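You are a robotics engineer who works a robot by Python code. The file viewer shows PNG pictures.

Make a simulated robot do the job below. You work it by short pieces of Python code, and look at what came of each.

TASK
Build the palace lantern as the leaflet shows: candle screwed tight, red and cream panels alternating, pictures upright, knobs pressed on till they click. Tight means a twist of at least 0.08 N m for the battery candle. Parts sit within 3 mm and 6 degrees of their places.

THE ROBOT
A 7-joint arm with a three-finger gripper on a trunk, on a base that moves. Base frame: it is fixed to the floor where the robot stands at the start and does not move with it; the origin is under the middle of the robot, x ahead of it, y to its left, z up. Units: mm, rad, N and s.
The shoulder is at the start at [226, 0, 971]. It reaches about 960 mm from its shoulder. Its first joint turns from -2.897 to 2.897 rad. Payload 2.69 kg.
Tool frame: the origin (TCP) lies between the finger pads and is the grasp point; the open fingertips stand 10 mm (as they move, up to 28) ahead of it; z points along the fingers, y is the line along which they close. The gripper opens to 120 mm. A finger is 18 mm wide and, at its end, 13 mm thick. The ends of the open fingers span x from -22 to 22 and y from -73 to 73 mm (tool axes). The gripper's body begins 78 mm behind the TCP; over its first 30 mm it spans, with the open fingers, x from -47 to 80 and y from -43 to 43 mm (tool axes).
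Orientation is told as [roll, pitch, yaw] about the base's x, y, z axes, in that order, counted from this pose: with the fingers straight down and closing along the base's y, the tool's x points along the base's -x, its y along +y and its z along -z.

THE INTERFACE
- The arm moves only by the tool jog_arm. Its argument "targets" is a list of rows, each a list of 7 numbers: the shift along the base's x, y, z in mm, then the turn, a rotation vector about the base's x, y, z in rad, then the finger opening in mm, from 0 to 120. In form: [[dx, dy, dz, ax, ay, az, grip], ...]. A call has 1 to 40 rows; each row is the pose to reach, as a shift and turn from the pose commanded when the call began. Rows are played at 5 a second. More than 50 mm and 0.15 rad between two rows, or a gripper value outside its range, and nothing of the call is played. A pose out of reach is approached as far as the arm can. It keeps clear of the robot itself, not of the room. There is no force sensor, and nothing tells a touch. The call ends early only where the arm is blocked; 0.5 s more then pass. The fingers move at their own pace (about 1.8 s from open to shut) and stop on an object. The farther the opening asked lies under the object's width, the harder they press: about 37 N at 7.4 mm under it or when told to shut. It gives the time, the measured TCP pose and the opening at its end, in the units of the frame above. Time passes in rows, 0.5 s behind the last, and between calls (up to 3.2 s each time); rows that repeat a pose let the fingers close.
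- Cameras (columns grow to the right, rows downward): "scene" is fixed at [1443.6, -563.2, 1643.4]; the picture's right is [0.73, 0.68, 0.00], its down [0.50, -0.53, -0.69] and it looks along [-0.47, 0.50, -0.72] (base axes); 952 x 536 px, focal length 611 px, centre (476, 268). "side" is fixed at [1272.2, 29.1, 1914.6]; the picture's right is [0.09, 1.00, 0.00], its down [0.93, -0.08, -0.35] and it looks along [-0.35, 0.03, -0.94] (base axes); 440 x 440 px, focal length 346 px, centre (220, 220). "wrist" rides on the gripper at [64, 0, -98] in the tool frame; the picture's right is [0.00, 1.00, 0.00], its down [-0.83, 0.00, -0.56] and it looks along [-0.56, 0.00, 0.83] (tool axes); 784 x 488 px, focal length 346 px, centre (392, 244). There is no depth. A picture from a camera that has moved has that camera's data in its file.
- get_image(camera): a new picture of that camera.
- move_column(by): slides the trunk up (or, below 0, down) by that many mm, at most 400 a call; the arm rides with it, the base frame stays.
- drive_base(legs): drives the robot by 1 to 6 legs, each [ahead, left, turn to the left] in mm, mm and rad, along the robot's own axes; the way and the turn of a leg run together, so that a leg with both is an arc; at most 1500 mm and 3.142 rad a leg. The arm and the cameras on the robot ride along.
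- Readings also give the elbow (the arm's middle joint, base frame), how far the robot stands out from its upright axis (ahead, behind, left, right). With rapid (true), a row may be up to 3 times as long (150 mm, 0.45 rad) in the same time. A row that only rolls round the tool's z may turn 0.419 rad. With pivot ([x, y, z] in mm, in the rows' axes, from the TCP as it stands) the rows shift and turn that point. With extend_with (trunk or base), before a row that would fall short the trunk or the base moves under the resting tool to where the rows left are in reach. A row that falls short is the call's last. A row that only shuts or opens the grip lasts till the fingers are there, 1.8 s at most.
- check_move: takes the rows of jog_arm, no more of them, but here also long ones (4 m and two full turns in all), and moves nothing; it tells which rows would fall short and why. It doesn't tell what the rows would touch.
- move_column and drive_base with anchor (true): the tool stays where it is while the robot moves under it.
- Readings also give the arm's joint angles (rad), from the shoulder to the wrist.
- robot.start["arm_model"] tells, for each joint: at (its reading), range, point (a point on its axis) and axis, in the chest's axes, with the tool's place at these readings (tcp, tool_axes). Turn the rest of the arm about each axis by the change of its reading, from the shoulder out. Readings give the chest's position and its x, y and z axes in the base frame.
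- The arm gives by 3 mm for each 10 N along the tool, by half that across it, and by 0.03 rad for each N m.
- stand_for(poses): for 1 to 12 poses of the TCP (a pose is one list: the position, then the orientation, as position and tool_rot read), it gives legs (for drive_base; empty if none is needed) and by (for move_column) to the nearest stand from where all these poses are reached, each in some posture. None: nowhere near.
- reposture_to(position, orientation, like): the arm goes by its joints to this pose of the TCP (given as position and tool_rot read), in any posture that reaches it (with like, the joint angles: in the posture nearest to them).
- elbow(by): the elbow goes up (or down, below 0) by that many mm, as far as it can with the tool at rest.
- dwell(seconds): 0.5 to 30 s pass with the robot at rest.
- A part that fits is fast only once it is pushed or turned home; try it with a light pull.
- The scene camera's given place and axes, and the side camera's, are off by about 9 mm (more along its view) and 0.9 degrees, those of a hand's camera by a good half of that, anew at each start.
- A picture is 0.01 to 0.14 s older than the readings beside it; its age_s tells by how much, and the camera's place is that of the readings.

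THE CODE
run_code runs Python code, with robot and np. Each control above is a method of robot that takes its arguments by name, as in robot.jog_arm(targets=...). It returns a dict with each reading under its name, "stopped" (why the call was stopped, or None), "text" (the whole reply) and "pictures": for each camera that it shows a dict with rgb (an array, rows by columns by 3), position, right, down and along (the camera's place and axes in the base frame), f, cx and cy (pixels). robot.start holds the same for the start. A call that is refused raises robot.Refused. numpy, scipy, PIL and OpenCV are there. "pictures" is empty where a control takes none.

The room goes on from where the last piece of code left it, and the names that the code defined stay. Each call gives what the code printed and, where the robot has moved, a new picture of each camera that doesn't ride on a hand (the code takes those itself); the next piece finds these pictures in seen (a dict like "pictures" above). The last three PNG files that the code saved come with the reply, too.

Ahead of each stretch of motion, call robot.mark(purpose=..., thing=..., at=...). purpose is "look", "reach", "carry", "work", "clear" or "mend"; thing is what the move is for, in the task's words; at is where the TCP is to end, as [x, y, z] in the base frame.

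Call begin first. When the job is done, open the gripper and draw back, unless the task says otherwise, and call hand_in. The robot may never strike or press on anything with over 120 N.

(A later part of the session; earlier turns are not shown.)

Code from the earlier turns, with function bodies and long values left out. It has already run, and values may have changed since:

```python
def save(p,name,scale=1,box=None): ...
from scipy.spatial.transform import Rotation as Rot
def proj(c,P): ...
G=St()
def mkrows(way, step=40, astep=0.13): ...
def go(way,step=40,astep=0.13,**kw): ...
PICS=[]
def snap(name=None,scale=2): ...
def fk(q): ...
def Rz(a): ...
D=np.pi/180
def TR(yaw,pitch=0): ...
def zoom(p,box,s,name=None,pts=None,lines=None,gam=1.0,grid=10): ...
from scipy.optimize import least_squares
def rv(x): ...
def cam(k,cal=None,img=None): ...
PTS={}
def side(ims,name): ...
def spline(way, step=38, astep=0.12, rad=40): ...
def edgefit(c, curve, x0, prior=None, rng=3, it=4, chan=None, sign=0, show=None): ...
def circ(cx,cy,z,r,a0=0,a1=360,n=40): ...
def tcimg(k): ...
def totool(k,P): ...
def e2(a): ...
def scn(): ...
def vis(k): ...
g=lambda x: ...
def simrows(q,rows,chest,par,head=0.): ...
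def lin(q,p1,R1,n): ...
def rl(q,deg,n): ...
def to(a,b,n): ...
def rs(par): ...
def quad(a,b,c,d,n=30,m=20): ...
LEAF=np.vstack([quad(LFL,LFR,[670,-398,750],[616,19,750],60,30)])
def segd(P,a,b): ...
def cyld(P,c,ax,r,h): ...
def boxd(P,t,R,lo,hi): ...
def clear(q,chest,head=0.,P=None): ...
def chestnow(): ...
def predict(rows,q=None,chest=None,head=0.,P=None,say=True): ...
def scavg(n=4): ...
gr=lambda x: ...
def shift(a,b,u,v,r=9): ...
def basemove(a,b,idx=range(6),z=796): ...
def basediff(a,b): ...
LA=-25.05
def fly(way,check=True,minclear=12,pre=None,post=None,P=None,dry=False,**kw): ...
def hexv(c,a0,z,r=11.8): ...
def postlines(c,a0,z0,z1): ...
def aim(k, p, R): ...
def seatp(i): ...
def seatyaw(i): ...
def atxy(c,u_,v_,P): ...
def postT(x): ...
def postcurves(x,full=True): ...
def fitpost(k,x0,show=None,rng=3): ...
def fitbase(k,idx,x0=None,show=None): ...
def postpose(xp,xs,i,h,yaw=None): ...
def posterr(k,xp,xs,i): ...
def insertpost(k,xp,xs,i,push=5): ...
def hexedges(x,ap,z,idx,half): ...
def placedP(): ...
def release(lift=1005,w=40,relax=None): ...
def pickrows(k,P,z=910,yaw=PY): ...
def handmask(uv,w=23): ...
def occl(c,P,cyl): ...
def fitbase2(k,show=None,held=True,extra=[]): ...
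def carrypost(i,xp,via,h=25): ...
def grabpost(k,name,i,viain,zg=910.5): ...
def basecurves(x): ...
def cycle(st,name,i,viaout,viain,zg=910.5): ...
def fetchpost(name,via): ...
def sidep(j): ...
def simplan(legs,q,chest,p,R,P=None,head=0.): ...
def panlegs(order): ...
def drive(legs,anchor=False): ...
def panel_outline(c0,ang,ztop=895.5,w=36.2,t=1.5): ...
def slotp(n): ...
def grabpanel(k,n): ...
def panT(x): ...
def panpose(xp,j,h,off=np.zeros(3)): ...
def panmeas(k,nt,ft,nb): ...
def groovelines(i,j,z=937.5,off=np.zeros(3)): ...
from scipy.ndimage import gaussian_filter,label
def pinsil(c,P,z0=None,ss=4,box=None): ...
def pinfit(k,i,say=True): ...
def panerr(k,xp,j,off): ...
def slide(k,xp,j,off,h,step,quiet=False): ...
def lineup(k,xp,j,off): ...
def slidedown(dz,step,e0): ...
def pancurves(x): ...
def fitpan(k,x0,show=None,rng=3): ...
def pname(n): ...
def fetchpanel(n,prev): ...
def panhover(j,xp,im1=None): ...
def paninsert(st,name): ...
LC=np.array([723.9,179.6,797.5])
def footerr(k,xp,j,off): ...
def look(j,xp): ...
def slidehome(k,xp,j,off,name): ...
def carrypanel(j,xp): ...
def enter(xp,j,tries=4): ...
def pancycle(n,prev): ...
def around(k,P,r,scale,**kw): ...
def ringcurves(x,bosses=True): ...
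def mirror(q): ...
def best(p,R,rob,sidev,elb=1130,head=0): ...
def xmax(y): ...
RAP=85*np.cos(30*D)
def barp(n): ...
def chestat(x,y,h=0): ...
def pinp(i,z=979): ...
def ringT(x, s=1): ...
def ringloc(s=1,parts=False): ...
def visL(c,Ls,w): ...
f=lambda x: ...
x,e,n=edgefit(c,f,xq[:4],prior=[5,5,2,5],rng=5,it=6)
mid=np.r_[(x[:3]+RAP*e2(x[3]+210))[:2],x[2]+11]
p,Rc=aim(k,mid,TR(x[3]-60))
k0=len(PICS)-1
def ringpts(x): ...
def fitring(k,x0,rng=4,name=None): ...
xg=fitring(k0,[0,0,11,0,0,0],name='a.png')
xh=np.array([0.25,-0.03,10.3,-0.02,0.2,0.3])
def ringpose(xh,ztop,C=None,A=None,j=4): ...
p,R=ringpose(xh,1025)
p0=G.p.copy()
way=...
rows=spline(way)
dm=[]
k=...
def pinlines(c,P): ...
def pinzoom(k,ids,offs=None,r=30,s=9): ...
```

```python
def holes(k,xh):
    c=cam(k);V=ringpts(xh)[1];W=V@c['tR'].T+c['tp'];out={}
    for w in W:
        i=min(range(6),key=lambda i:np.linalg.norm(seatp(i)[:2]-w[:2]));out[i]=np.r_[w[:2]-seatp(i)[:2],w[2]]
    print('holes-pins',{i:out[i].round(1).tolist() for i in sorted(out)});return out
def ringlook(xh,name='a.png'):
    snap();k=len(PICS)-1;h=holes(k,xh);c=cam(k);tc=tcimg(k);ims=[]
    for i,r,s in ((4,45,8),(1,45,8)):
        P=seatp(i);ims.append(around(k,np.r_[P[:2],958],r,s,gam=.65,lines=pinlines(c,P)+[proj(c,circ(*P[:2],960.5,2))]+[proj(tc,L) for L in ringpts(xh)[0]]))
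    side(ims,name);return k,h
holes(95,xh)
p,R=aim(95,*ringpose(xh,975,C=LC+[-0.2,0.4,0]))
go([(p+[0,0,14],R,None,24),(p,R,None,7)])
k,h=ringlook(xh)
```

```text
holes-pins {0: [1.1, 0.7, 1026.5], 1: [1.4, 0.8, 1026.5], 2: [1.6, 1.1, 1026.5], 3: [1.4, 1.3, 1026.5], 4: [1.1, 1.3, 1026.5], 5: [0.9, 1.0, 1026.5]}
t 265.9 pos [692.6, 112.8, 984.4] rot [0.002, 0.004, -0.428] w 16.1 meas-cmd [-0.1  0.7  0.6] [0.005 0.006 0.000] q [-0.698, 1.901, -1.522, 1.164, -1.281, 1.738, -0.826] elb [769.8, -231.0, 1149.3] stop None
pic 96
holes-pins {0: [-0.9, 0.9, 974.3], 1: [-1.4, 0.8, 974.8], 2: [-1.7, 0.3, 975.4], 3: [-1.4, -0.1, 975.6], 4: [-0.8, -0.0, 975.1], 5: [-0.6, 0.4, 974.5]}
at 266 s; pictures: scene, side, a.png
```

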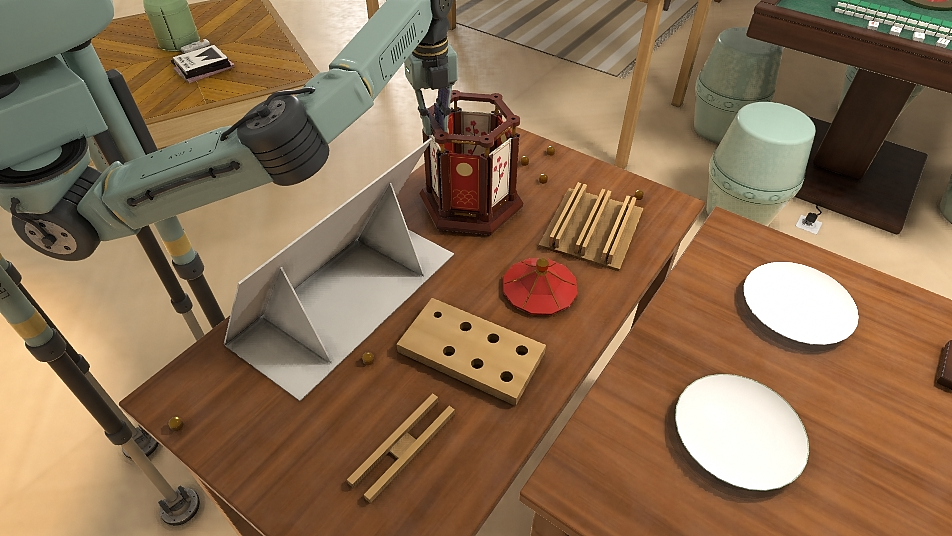

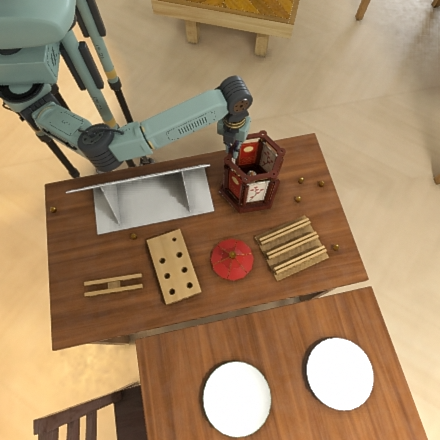

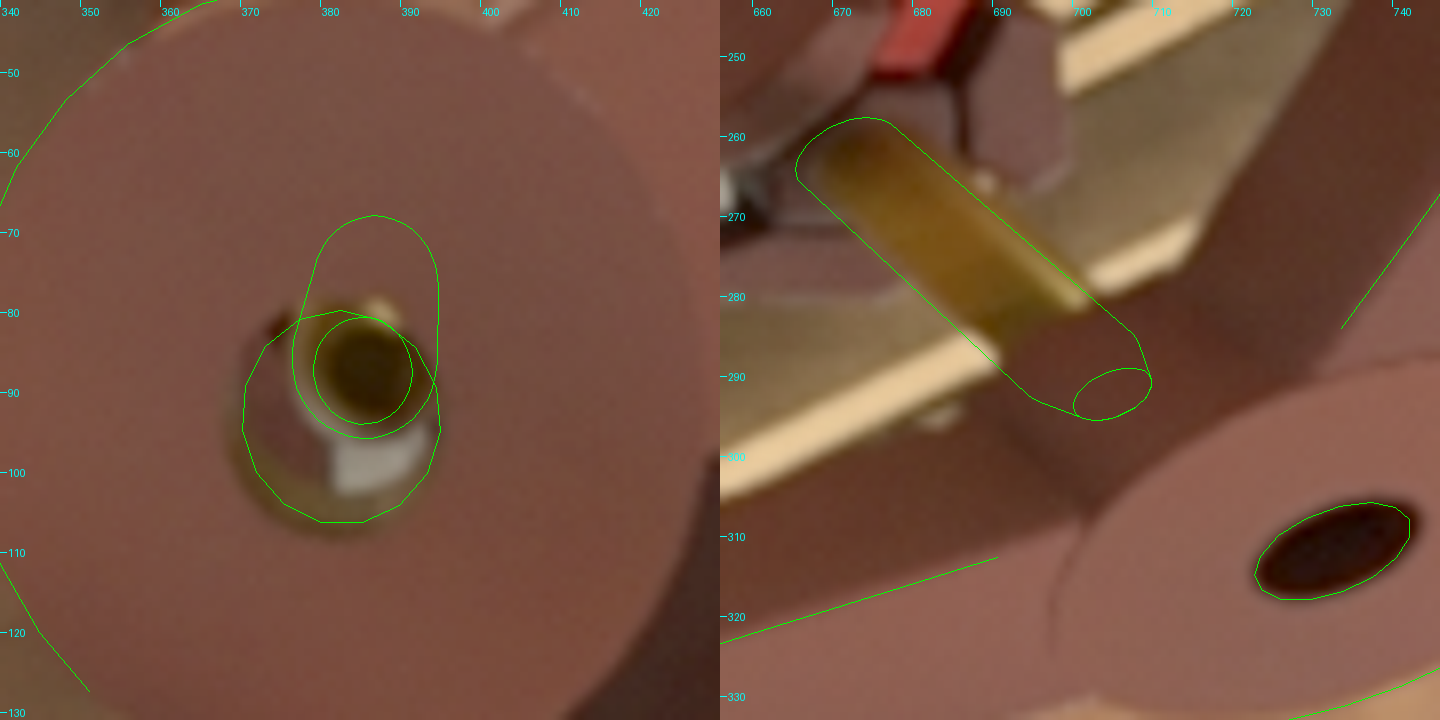

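```python
e0=cam(k)['tp']-G.p
p,R=aim(k,*ringpose(xh,972.5,C=LC+[0.15,0.15,0]))
R=rv(Rot.from_matrix(R@G.R.T).as_rotvec()*[.5,.5,.7])@G.R
robot.mark(purpose='work',thing='top ring',at=[*map(float,sidep(4)[:2]),958])
go([(p,R,None,3),(p-[0,0,8],R,None,3)])
print('give',(G.mp-G.p-e0).round(1))
k,h=ringlook(xh);fitring(k,xh)
```

```text
t 267.0 pos [692.6, 112.1, 973.3] rot [-0.003, -0.006, -0.437] w 16.1 meas-cmd [-1.  -0.  -0.2] [-0.001 0.002 -0.005] q [-0.7, 1.89, -1.534, 1.171, -1.29, 1.73, -0.815] elb [771.8, -232.6, 1144.4] stop None
give [-0.5 -0.9 -1.5]
pic 97
holes-pins {0: [0.1, -0.2, 963.5], 1: [0.3, -0.2, 963.3], 2: [0.4, -0.0, 963.2], 3: [0.3, 0.1, 963.3], 4: [0.1, 0.1, 963.4], 5: [0.0, -0.1, 963.6]}
ring in hand [0.46, -0.04, 10.2, 0.02, 0.24, 0.24] 0.25 104
at 267 s; pictures: scene, side, a.png
```

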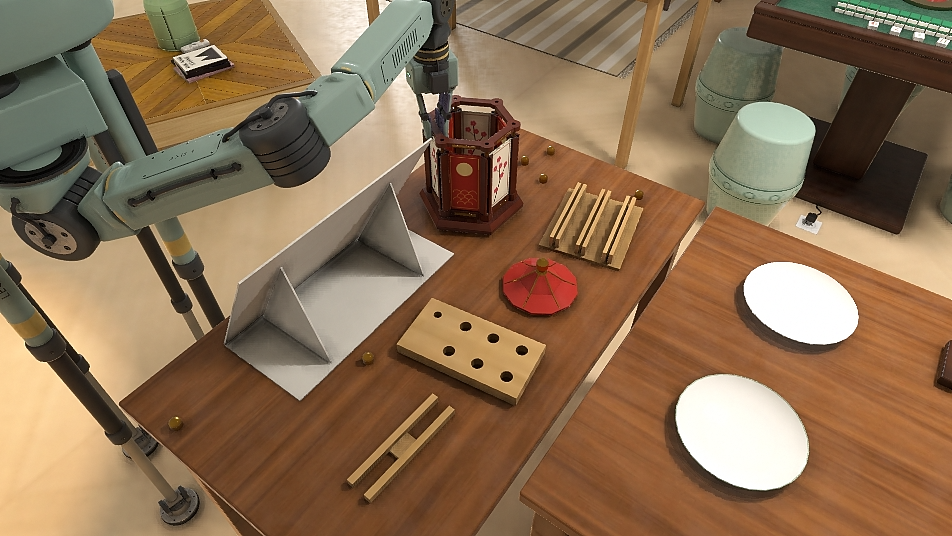

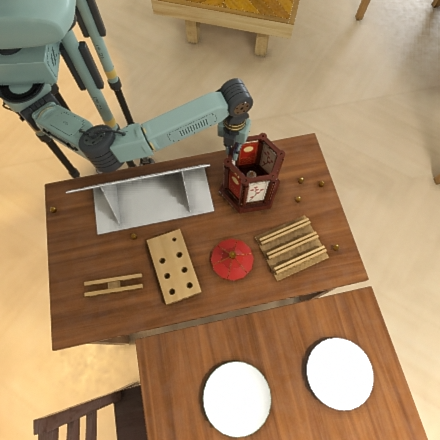

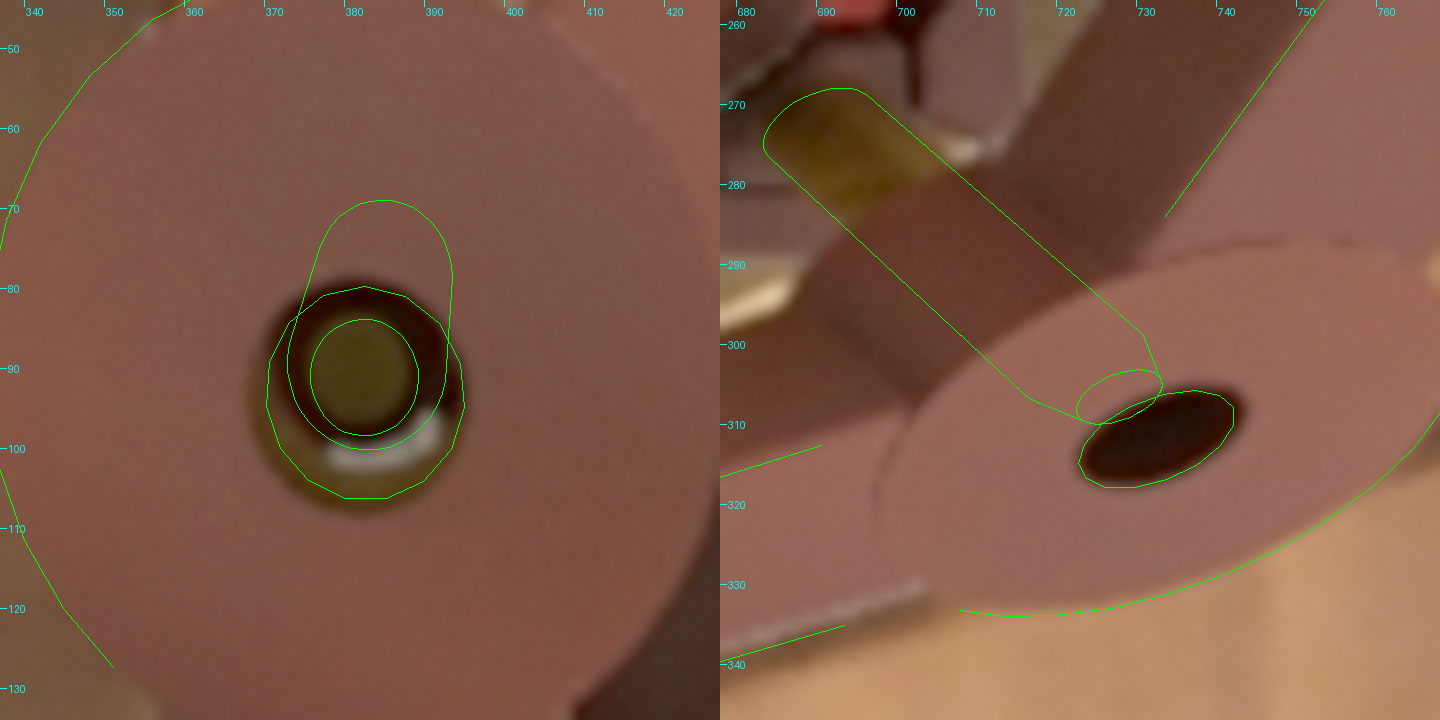

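```python
e0=cam(k)['tp']-G.p
go([(G.p-[0,0,12],None,None,6),(G.p-[0,0,18.5],None,None,3.5)])
print('give',(G.mp-G.p-e0).round(1))
k,h=ringlook(xh);fitring(k,xh)
zoom(scn(),(410,70,540,240),7,'b.png',gam=.7,grid=0)
```

```text
t 268.1 pos [692.9, 112.3, 956.7] rot [-0.002, -0.003, -0.437] w 16.1 meas-cmd [-0.7  0.2  1.7] [0.001 0.004 -0.005] q [-0.688, 1.868, -1.545, 1.199, -1.3, 1.703, -0.805] elb [775.1, -236.0, 1134.8] stop None
give [-0.1 -0.6  1.4]
pic 98
holes-pins {0: [-0.4, -1.4, 946.7], 1: [-0.3, -1.4, 946.6], 2: [-0.2, -1.3, 946.6], 3: [-0.3, -1.1, 946.8], 4: [-0.5, -1.2, 946.9], 5: [-0.5, -1.3, 946.9]}
ring in hand [-0.22, -0.26, 11.15, -0.3, 0.12, 0.06] 0.28 87
at 268 s; pictures: scene, side, a.png, b.png
```

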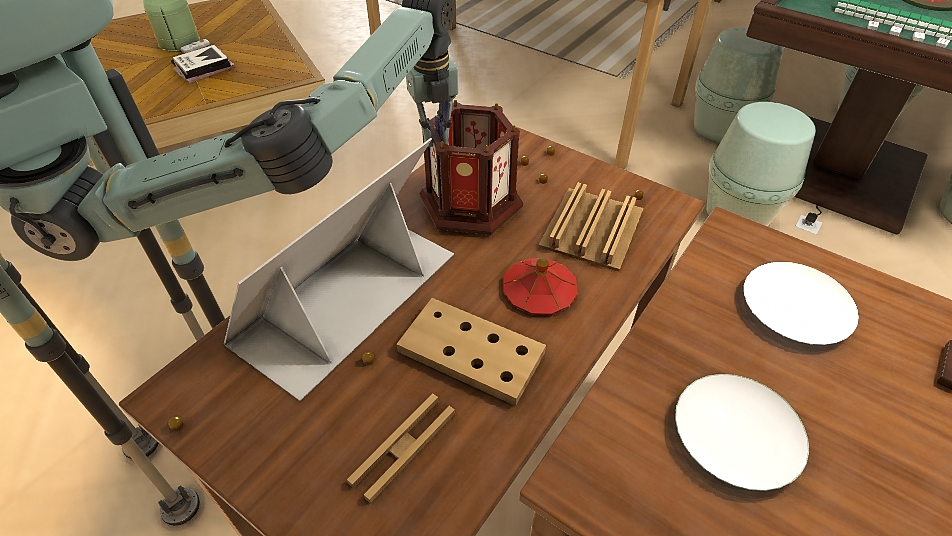

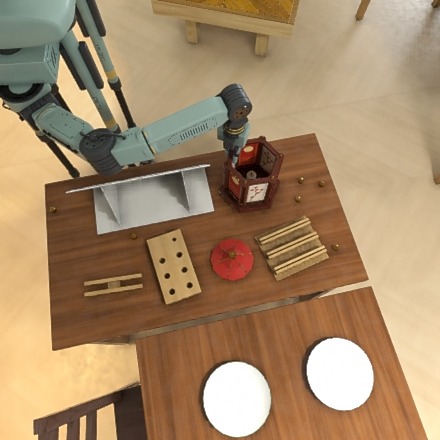

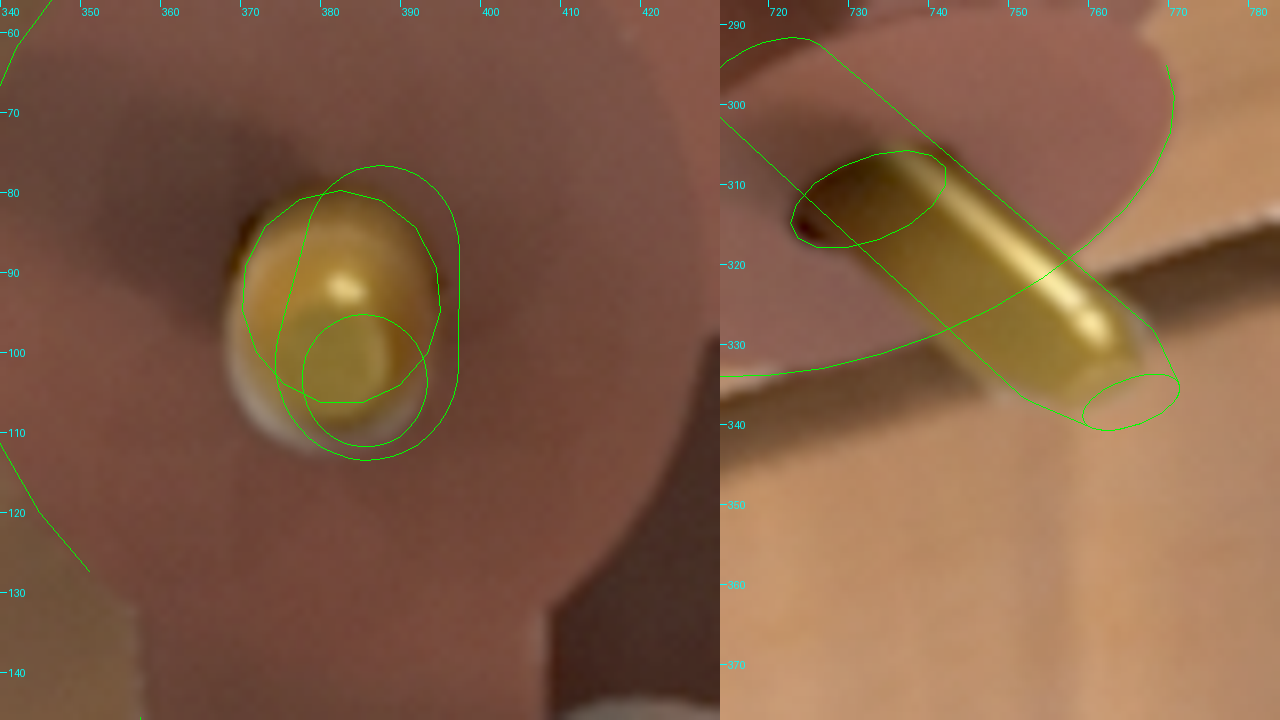

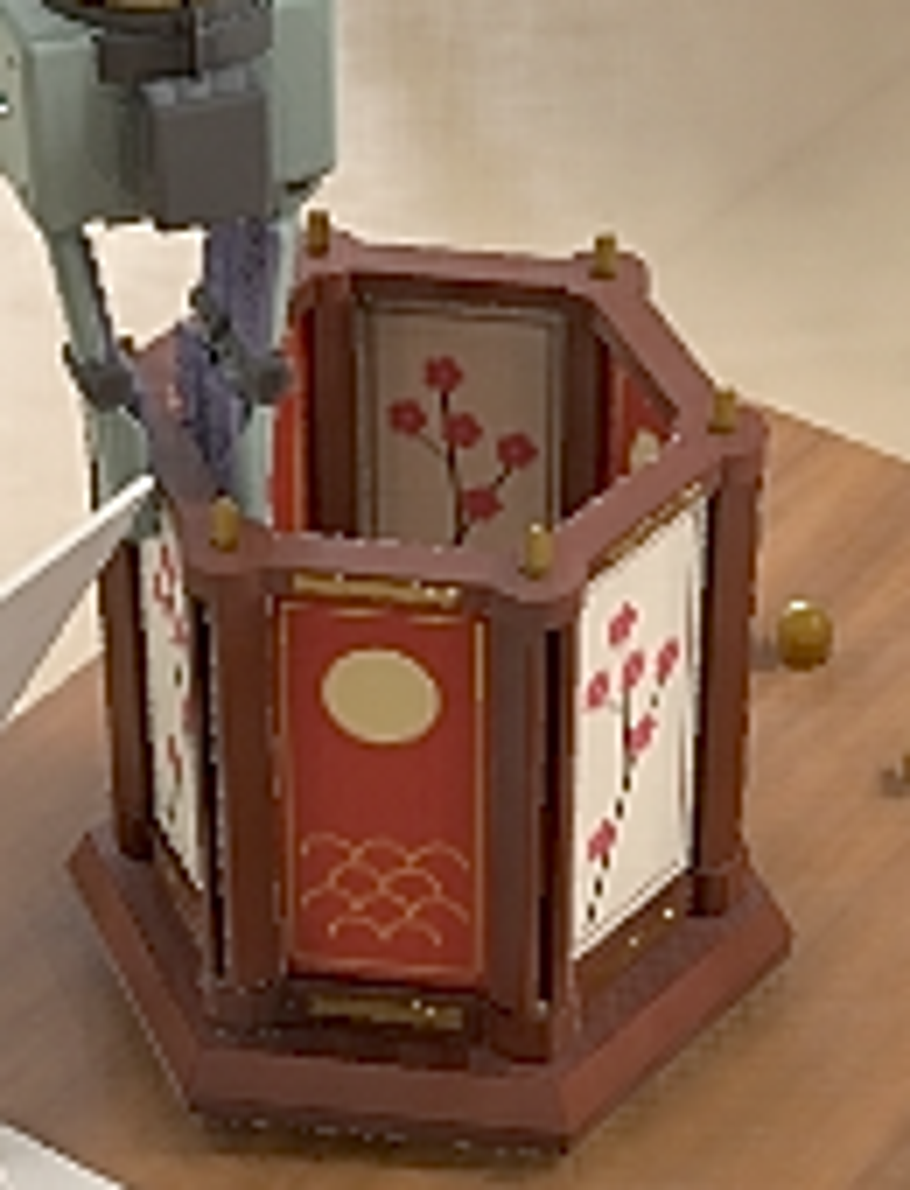

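```python
KN={n:np.array(PTS[n]) for n in ('k1','k2','k3','k4','k5','k6')}
cand={}
for n,P in KN.items():
    L=[]
    for k in range(len(PICS)):
        c=cam(k);u=proj(c,P[None]);d=(P-c['position'])@c['along']
        if d>0 and 20<u[0,0]<764 and 20<u[0,1]<440 and not handmask(u,PICS[k]['w'])[0]:
            v=P-c['position'];L.append((round(np.linalg.norm(v)),k,round(np.degrees(np.arccos(-v[2]/np.linalg.norm(v))))))
    cand[n]=sorted(L);print(n,cand[n][:14])
ims=[around(k,KN['k5'],28,7,gam=.7) for _,k,_ in cand['k5'][:5]];side(ims,'a.png')
ims=[around(k,KN[n],28,7,gam=.7) for n in ('k1','k3','k4') for _,k,_ in cand[n][:2]];side(ims,'b.png')
ims=[around('sc',KN[n],12,14,gam=.7) for n in KN];side(ims,'c.png')
```

```text
k1 [(321, 15, 52), (341, 24, 37), (341, 26, 37), (344, 25, 37), (363, 23, 35), (366, 47, 15), (395, 22, 31), (413, 6, 45), (413, 41, 43)]
k2 [(355, 47, 5), (371, 37, 36), (387, 24, 45), (388, 26, 45), (391, 25, 45), (407, 23, 43), (436, 22, 39), (465, 6, 51)]
k3 [(254, 49, 23), (279, 55, 33), (298, 63, 23), (299, 17, 49), (304, 48, 18), (306, 11, 48), (313, 16, 51), (316, 13, 51), (318, 30, 20), (321, 9, 50), (327, 54, 28), (328, 8, 48), (329, 37, 24), (355, 64, 36)]
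k4 [(429, 63, 50), (443, 47, 37), (449, 37, 48), (457, 15, 65), (525, 62, 39), (528, 58, 39), (534, 59, 38), (534, 60, 38), (534, 61, 38), (538, 57, 38), (563, 41, 58), (594, 95, 51), (617, 75, 48), (622, 74, 48)]
k5 [(306, 21, 36), (348, 20, 31), (499, 41, 53), (503, 2, 24), (530, 18, 69), (534, 76, 59), (548, 19, 52), (567, 0, 56), (573, 68, 45), (580, 67, 44), (584, 1, 47), (587, 33, 60), (614, 63, 64), (614, 75, 48)]
k6 [(595, 2, 39), (785, 95, 62), (790, 45, 68), (801, 75, 59), (802, 68, 59), (805, 74, 59), (806, 67, 59), (809, 73, 59)]
at 268 s; pictures: a.png
```

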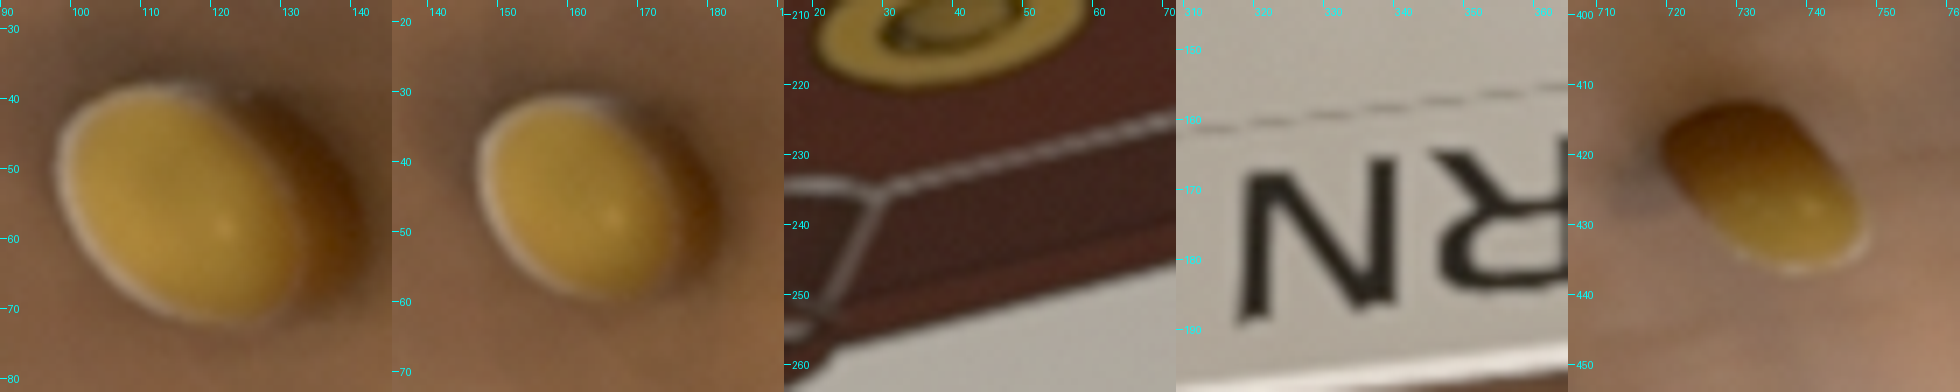

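```python
def knobpts(P,r,hc,hd,R=np.eye(3)):
    pts=[circ(0,0,0,r,n=49)]+[circ(0,0,hc+hd*np.sin(a),r*np.cos(a),n=49) for a in np.linspace(0,1.5,14)]
    return np.vstack(pts)@R.T+P
def sil(c,X,n=40):
    uv=proj(c,X);ce=uv.mean(0);a=np.linspace(0,2*np.pi,n,endpoint=False);dirs=np.c_[np.cos(a),np.sin(a)]
    s=(uv-ce)@dirs.T;w=np.exp((s-s.max(0))/0.03);w/=w.sum(0)
    return w.T@uv,dirs
from scipy.ndimage import map_coordinates
def silfit(cs,fn,x0,prior,rng=3,it=5,mask=None):
    ims=[np.stack([gaussian_filter(cc['rgb'][...,j].astype(float),0.6) for j in range(3)],-1) for cc in cs];x=np.array(x0,float)
    for t in range(it):
        data=[]
        for ci,(cc,im) in enumerate(zip(cs,ims)):
            uv,n=sil(cc,fn(x,ci));ss=np.arange(-rng-.5,rng+.51,.25);Q=uv[:,None]+n[:,None]*ss[None,:,None]-.5
            V=np.stack([map_coordinates(im[...,j],[Q[...,1],Q[...,0]],order=1,mode='nearest') for j in range(3)],-1)
            g=np.linalg.norm(V[:,4:]-V[:,:-4],axis=-1);j=g.argmax(1);ok=(j>0)&(j<g.shape[1]-1)&(g.max(1)>3)
            if mask is not None: ok&=mask(uv,n,ci)
            data.append((ok,((uv+n*ss[j+2][:,None])*n).sum(1),n))
        def f(y):
            r=[((proj(cc,fn(y,ci))@n.T).max(0)-s)[ok] for ci,(cc,(ok,s,n)) in enumerate(zip(cs,data))]
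            return np.concatenate(r+[(y-np.array(x0))/np.array(prior)])
        s=least_squares(f,x,loss='soft_l1',f_scale=0.4,diff_step=None);x=s.x;rng=max(1.5,rng*.7)
    return x,round(float(np.median(np.abs(s.fun))),2),len(s.fun)
ims=[]
for n,ks in (('k5',[21,20,18,'sc']),('k3',[17,11,16,49,55,'sc']),('k1',[15,24,26,'sc'])):
    cs=[cam(k) for k in ks];N=len(ks)
    fn=lambda x,ci:knobpts(np.r_[KN[n][:2]+x[3:5]+x[5+2*ci:7+2*ci],748.5],*x[:3])
    x,e,m=silfit(cs,fn,[10,13,9,0,0]+[0,0]*N,[3,9,9,5,5]+[1.5,1.5]*N);print(n,x.round(1),e,m)
    ims+=[around(ks[ci],KN[n],24,8,gam=.7,lines=[sil(cs[ci],fn(x,ci))[0]]) for ci in (0,2)]
side(ims[:4],'a.png');side(ims[4:]+[around('sc',KN[n],12,14,gam=.7) for n in ('k5','k6','k2')],'b.png')
```

```text
k5 [ 9.5 11.7  6.7  0.2 -1.2  0.3 -0.2  0.2  0.1 -0.  -1.2 -0.5  2.1] 0.26 157
k3 [ 9.4 10.7  9.1  0.9  0.7  0.7  0.9  0.7  0.2 -0.1 -0.2 -1.5 -0.4 -1.7 -1.3  0.5  0.6] 0.25 195
k1 [ 9.3 13.   3.2  0.2  0.5  0.1  2.3 -0.3 -1.2 -0.2 -0.4  0.4  0.3] 0.33 144
at 268 s; pictures: a.png, b.png
```

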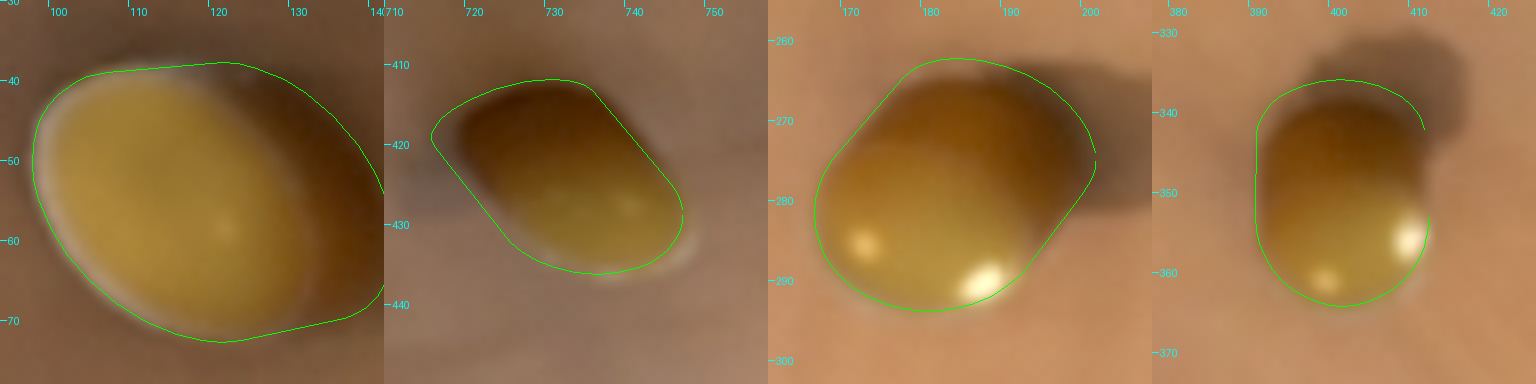

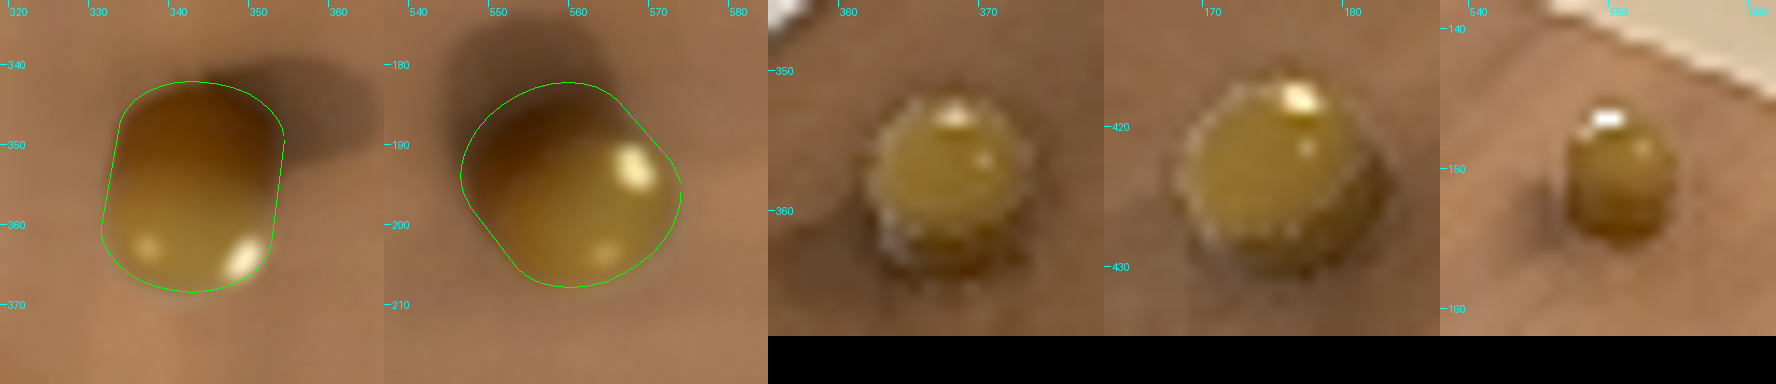

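```python
ch,hd=chestnow();q0=G.last['joint angles']
k5=np.array([883.3,-246.2,779.5]);p1=G.p.copy()
def tilt(yaw,az,t): return rv(e2(az+90)*t*D)@TR(yaw)   # wrist leans toward azimuth az by t degrees
for y5,t in ((-83,0),(-83,3),(-83,5),(-110,0),(-60,0)):
    R5=tilt(y5,7,t)
    legs=[('up',[(p1+[0,0,45],None,None,20),(p1+[5,3,85],None,None)]),
      ('to5',[([800,115,1055],TR(-35),None,50),([905,0,1010],TR(y5*.6-10),None,70),([915,-200,930],R5,None,50),(k5-R5[:,2]*60,None,None)]),('k5',[(k5,None,None)])]
    r,q=simplan(legs,q0,ch,p1,G.R,LEAF,head=hd);print(y5,t,r,{k:round(v) for k,v in clear(q,ch,hd,LEAF).items()},(fk(q)[2][3:6]@Rz(hd).T+ch).round().tolist())
print(LEAF[LEAF[:,2]>1005][[0,-1]])
```

```text
-83 0 ['up:h38/0.18(j6)', 'to5:h24/0.15(j6)', 'k5:w26/0.43(j2)'] {'upper': 149, 'elbow': 178, 'fore': 27, 'wrist': 26, 'hand': 72} [[868.0, -604.0, 1064.0], [897.0, -488.0, 1049.0], [883.0, -246.0, 1015.0]]
-83 3 ['up:h38/0.18(j6)', 'to5:h24/0.15(j6)', 'k5:f35/0.44(j2)'] {'upper': 147, 'elbow': 176, 'fore': 35, 'wrist': 36, 'hand': 77} [[869.0, -602.0, 1061.0], [902.0, -487.0, 1047.0], [895.0, -245.0, 1015.0]]
-83 5 ['up:h38/0.18(j6)', 'to5:h24/0.15(j6)', 'k5:f40/0.44(j2)'] {'upper': 146, 'elbow': 174, 'fore': 40, 'wrist': 43, 'hand': 81} [[870.0, -601.0, 1060.0], [905.0, -486.0, 1046.0], [904.0, -244.0, 1014.0]]
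-110 0 ['up:h38/0.18(j6)', 'to5:h25/0.15(j6)', 'k5:w26/0.42(j2)'] {'upper': 149, 'elbow': 178, 'fore': 27, 'wrist': 26, 'hand': 57} [[868.0, -604.0, 1067.0], [897.0, -488.0, 1051.0], [883.0, -246.0, 1015.0]]
-60 0 ['up:h38/0.18(j6)', 'to5:h24/0.15(j6)', 'k5:f26/0.44(j2)'] {'upper': 148, 'elbow': 178, 'fore': 26, 'wrist': 26, 'hand': 59} [[868.0, -605.0, 1060.0], [897.0, -489.0, 1047.0], [883.0, -246.0, 1015.0]]
[[ 766.5   38.6 1012.4]
 [ 820.3 -378.1 1014. ]]
at 268 s; pictures: none, as the robot has not moved
```

```python
pre,p1=release(w=28);R5=tilt(-83,7,3)
robot.mark(purpose='clear',thing='top ring',at=[float(p1[0]),float(p1[1]),1010])
r=fly([(p1+[0,0,48],None,None)],pre=pre,step=28,P=LEAF,minclear=20)
if r:
    snap();kr=len(PICS)-1
    robot.mark(purpose='reach',thing='knob',at=list(map(float,k5)))
    r=fly([(p1+[15,10,80],None,None,30),([800,135,1042],TR(-35),None,50),([915,20,1000],TR(-60),None,70),([918,-200,925],R5,32,50),(k5-R5[:,2]*62,None,32)],P=LEAF,minclear=24)
    snap();k=len(PICS)-1
    save(PICS[kr],'a.png',2);save(PICS[k],'b.png',2)
    zoom(seen['side'] if False else robot.get_image(camera='side')['pictures']['side'],(40,120,240,300),6,'c.png',grid=0)
```

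```text
clear {'upper': 75, 'elbow': 57, 'fore': 78, 'wrist': 74, 'hand': 36} limit margins [2.14, 0.24, 1.01, 1.08, 1.56, 0.23, 2.16] end q [-0.72, 1.93, -1.52, 1.12, -1.27, 1.77, -0.84] elbow [ 763. -233. 1159.]
t 269.8 pos [693.0, 112.9, 1003.8] rot [0.007, -0.005, -0.437] w 27.5 meas-cmd [-0.6  0.8  0.1] [0.009 -0.001 -0.005] q [-0.712, 1.929, -1.515, 1.131, -1.274, 1.768, -0.833] elb [764.9, -234.0, 1157.5] stop None
pic 99
clear {'upper': 73, 'elbow': 66, 'fore': 60, 'wrist': 43, 'hand': 40} limit margins [2.05, 0.2, 0.96, 0.53, 1.51, 0.16, 1.99] end q [0.45, 1.75, -1.56, 2.03, -1.35, 1.51, -0.13] elbow [ 864. -604. 1096.]
t 273.6 pos [884.9, -244.5, 841.7] rot [-0.048, 0.001, -1.447] w 31.7 meas-cmd [-1.6  1.3  0.3] [0.002 -0.004 0.002] q [0.452, 1.777, -1.569, 2.044, -1.34, 1.482, -0.124] elb [860.7, -603.2, 1105.8] stop None
pic 100
at 274 s; pictures: scene, side, a.png, b.png, c.png
```

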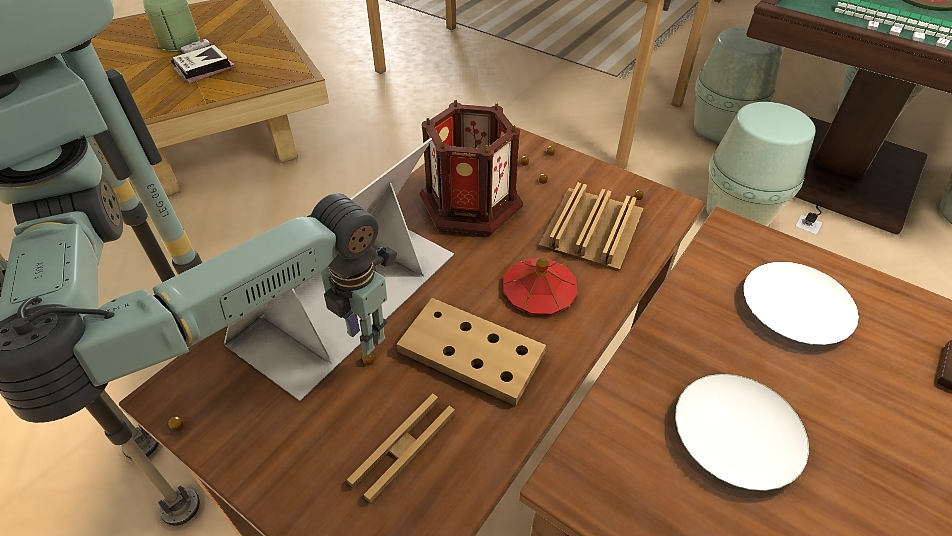

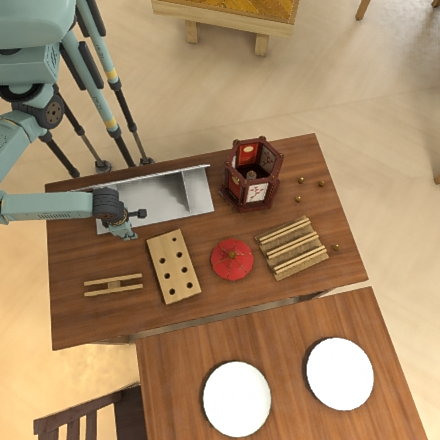

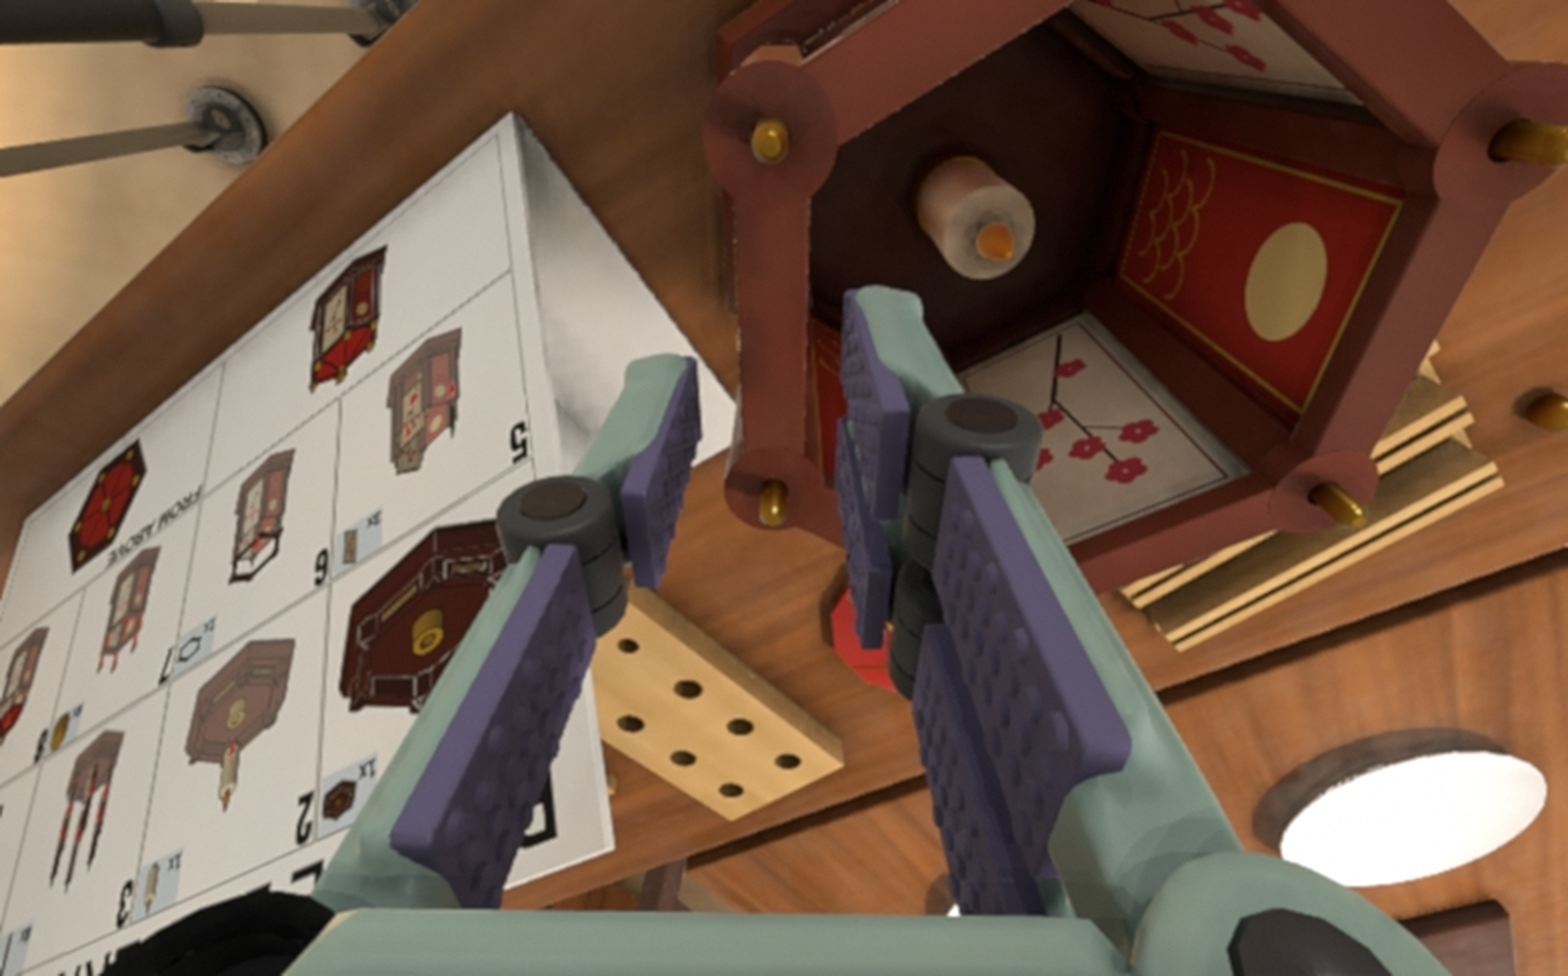

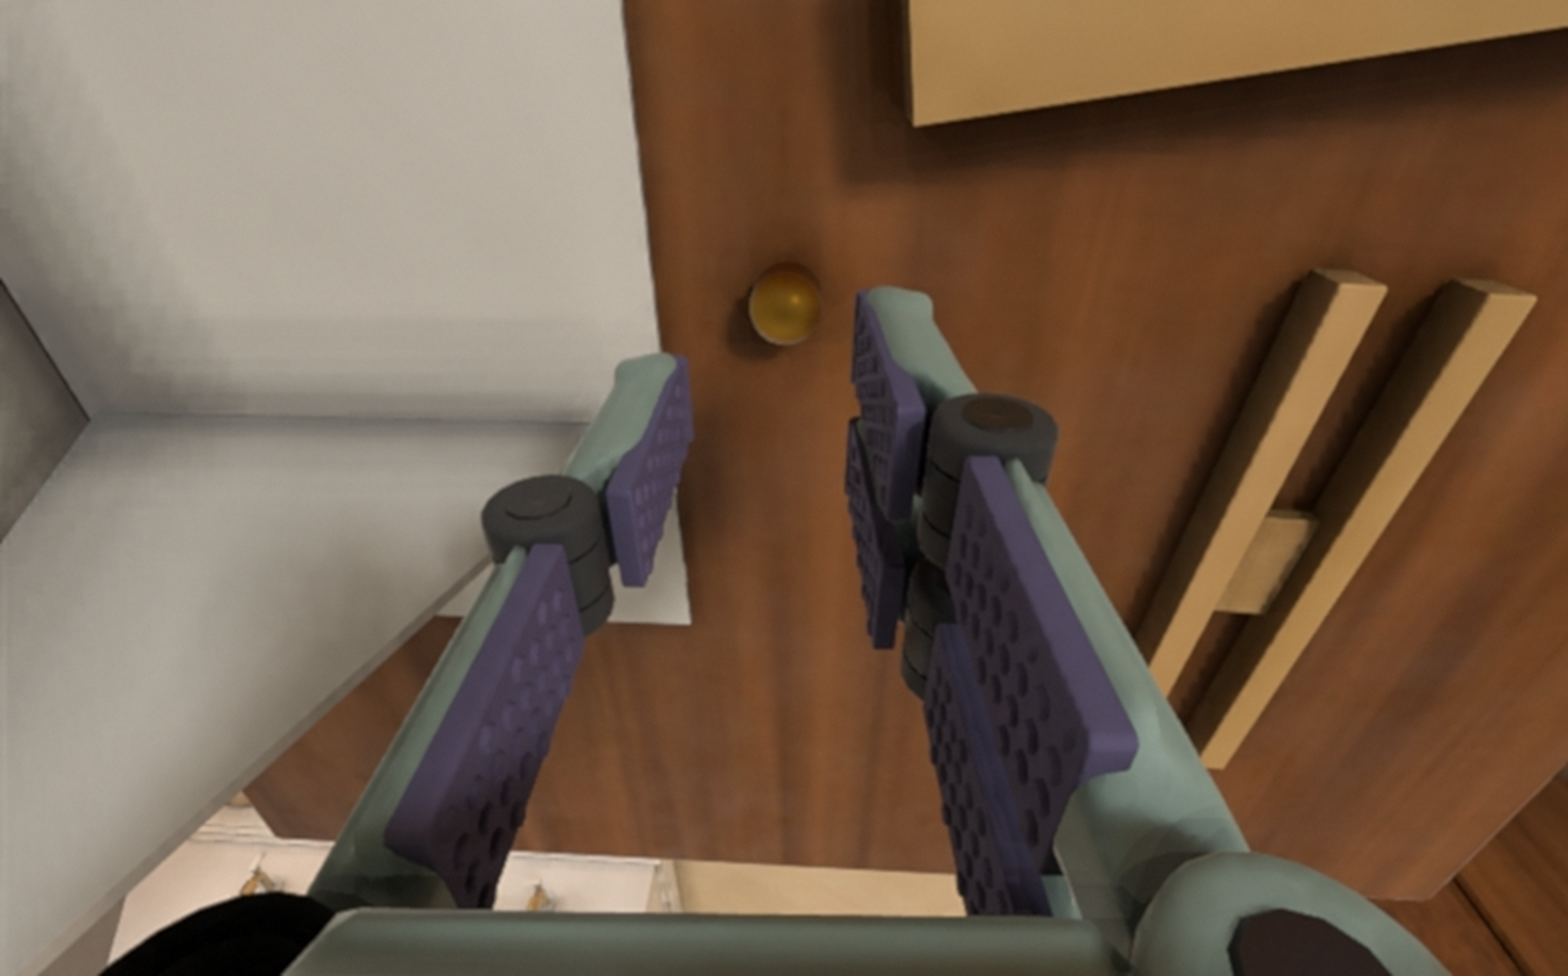

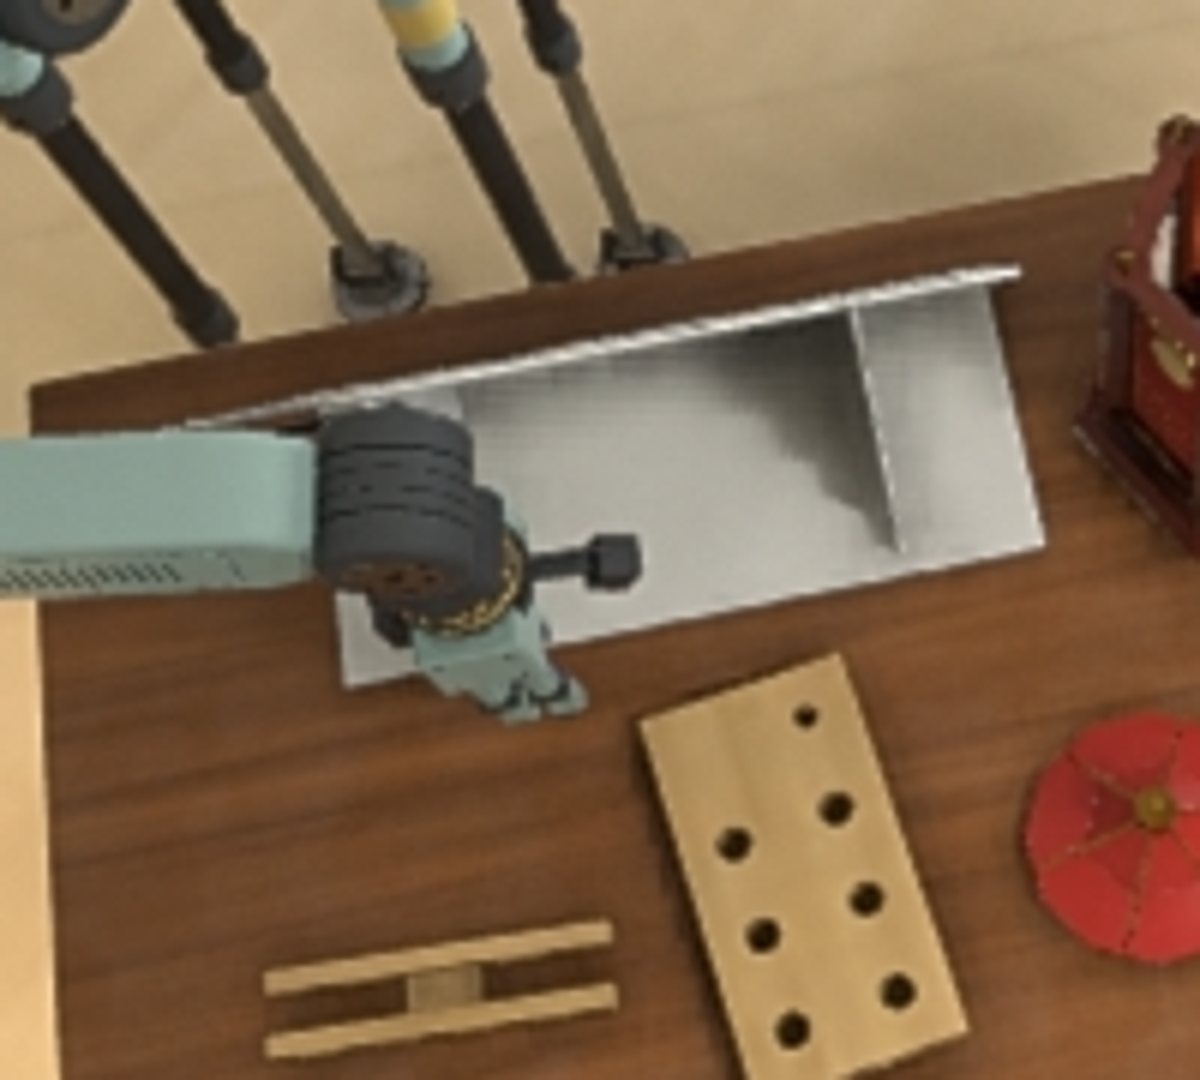

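```python
KS=[9.3,12,7.3];TZ=748.5
def findknob(k,P):
    c=cam(k);x,e,m=silfit([c],lambda x,ci:knobpts(np.r_[x[:2],TZ],*x[2:5]),[P[0],P[1]]+KS,[6,6,.5,.7,.7],rng=5,it=6)
    print('knob',x.round(1),e,m);G.imk=around(k,np.r_[x[:2],758],32,8,gam=.7,lines=[sil(c,knobpts(np.r_[x[:2],TZ],*x[2:5]))[0]]);return x
x=findknob(100,k5);G.imk.save('a.png')
print(totool(100,np.r_[x[:2],TZ]) if 0 else (np.r_[x[:2],TZ]-cam(100)['tp'])@cam(100)['tR'])
```

```text
knob [ 882.5 -246.     9.4   11.9    7.3] 0.25 42
[-0.7  3.  93.6]
at 274 s; pictures: a.png
```

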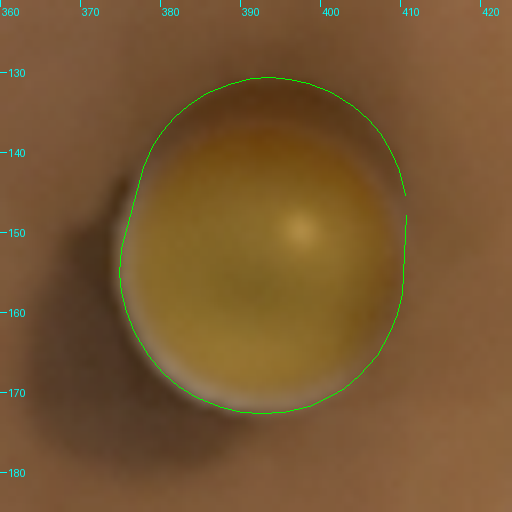

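```python
def grabknob(k,x,R,P=None,mc=24):
    p,Rc=aim(k,np.r_[x[:2],755]-R[:,2]*24.6,R)
    r=fly(None,pre=mkrows([(p-R[:,2]*24,Rc,30,26),(p-R[:,2]*5,Rc,28,19),(p,Rc,27,10),(None,None,0)]),P=LEAF if P is None else P,minclear=mc)
    if r is None: return None
    snap();return len(PICS)-1
kg=grabknob(100,x,R5)
if kg and 15<G.w<21:
    robot.mark(purpose='carry',thing='knob',at=[*map(float,seatp(5)[:2]),979])
    go([(G.p+[3,0,40],None,None,20)]);snap()
    side([zoom(tcimg(j),(335,130,435,270),8,gam=.7) for j in (kg,kg+1)],'a.png')
    print((np.r_[x[:2],TZ]-cam(kg)['tp'])@cam(kg)['tR'])
```

```text
clear {'upper': 148, 'elbow': 176, 'fore': 38, 'wrist': 40, 'hand': 53} limit margins [2.41, 0.4, 0.86, 0.52, 1.41, 0.54, 2.87] end q [0.43, 1.71, -1.7, 2.04, -1.45, 1.4, -0.12] elbow [ 869. -600. 1075.]
t 275.4 pos [885.6, -246.0, 778.8] rot [-0.052, -0.001, -1.453] w 19.0 meas-cmd [-0.9  0.4 -0. ] [0.001 -0.005 -0.001] q [0.436, 1.703, -1.695, 2.046, -1.456, 1.405, -0.108] elb [867.9, -600.0, 1072.8] stop None
pic 101
t 276.4 pos [888.6, -245.8, 821.2] rot [-0.051, 0.0, -1.454] w 19.0 meas-cmd [-0.9  0.6  2.4] [0.002 -0.006 -0.002] q [0.447, 1.754, -1.616, 2.037, -1.375, 1.456, -0.126] elb [865.0, -603.8, 1091.0] stop None
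pic 102
[ 0.7 -1.1 31.4]
at 276 s; pictures: scene, side, a.png
```

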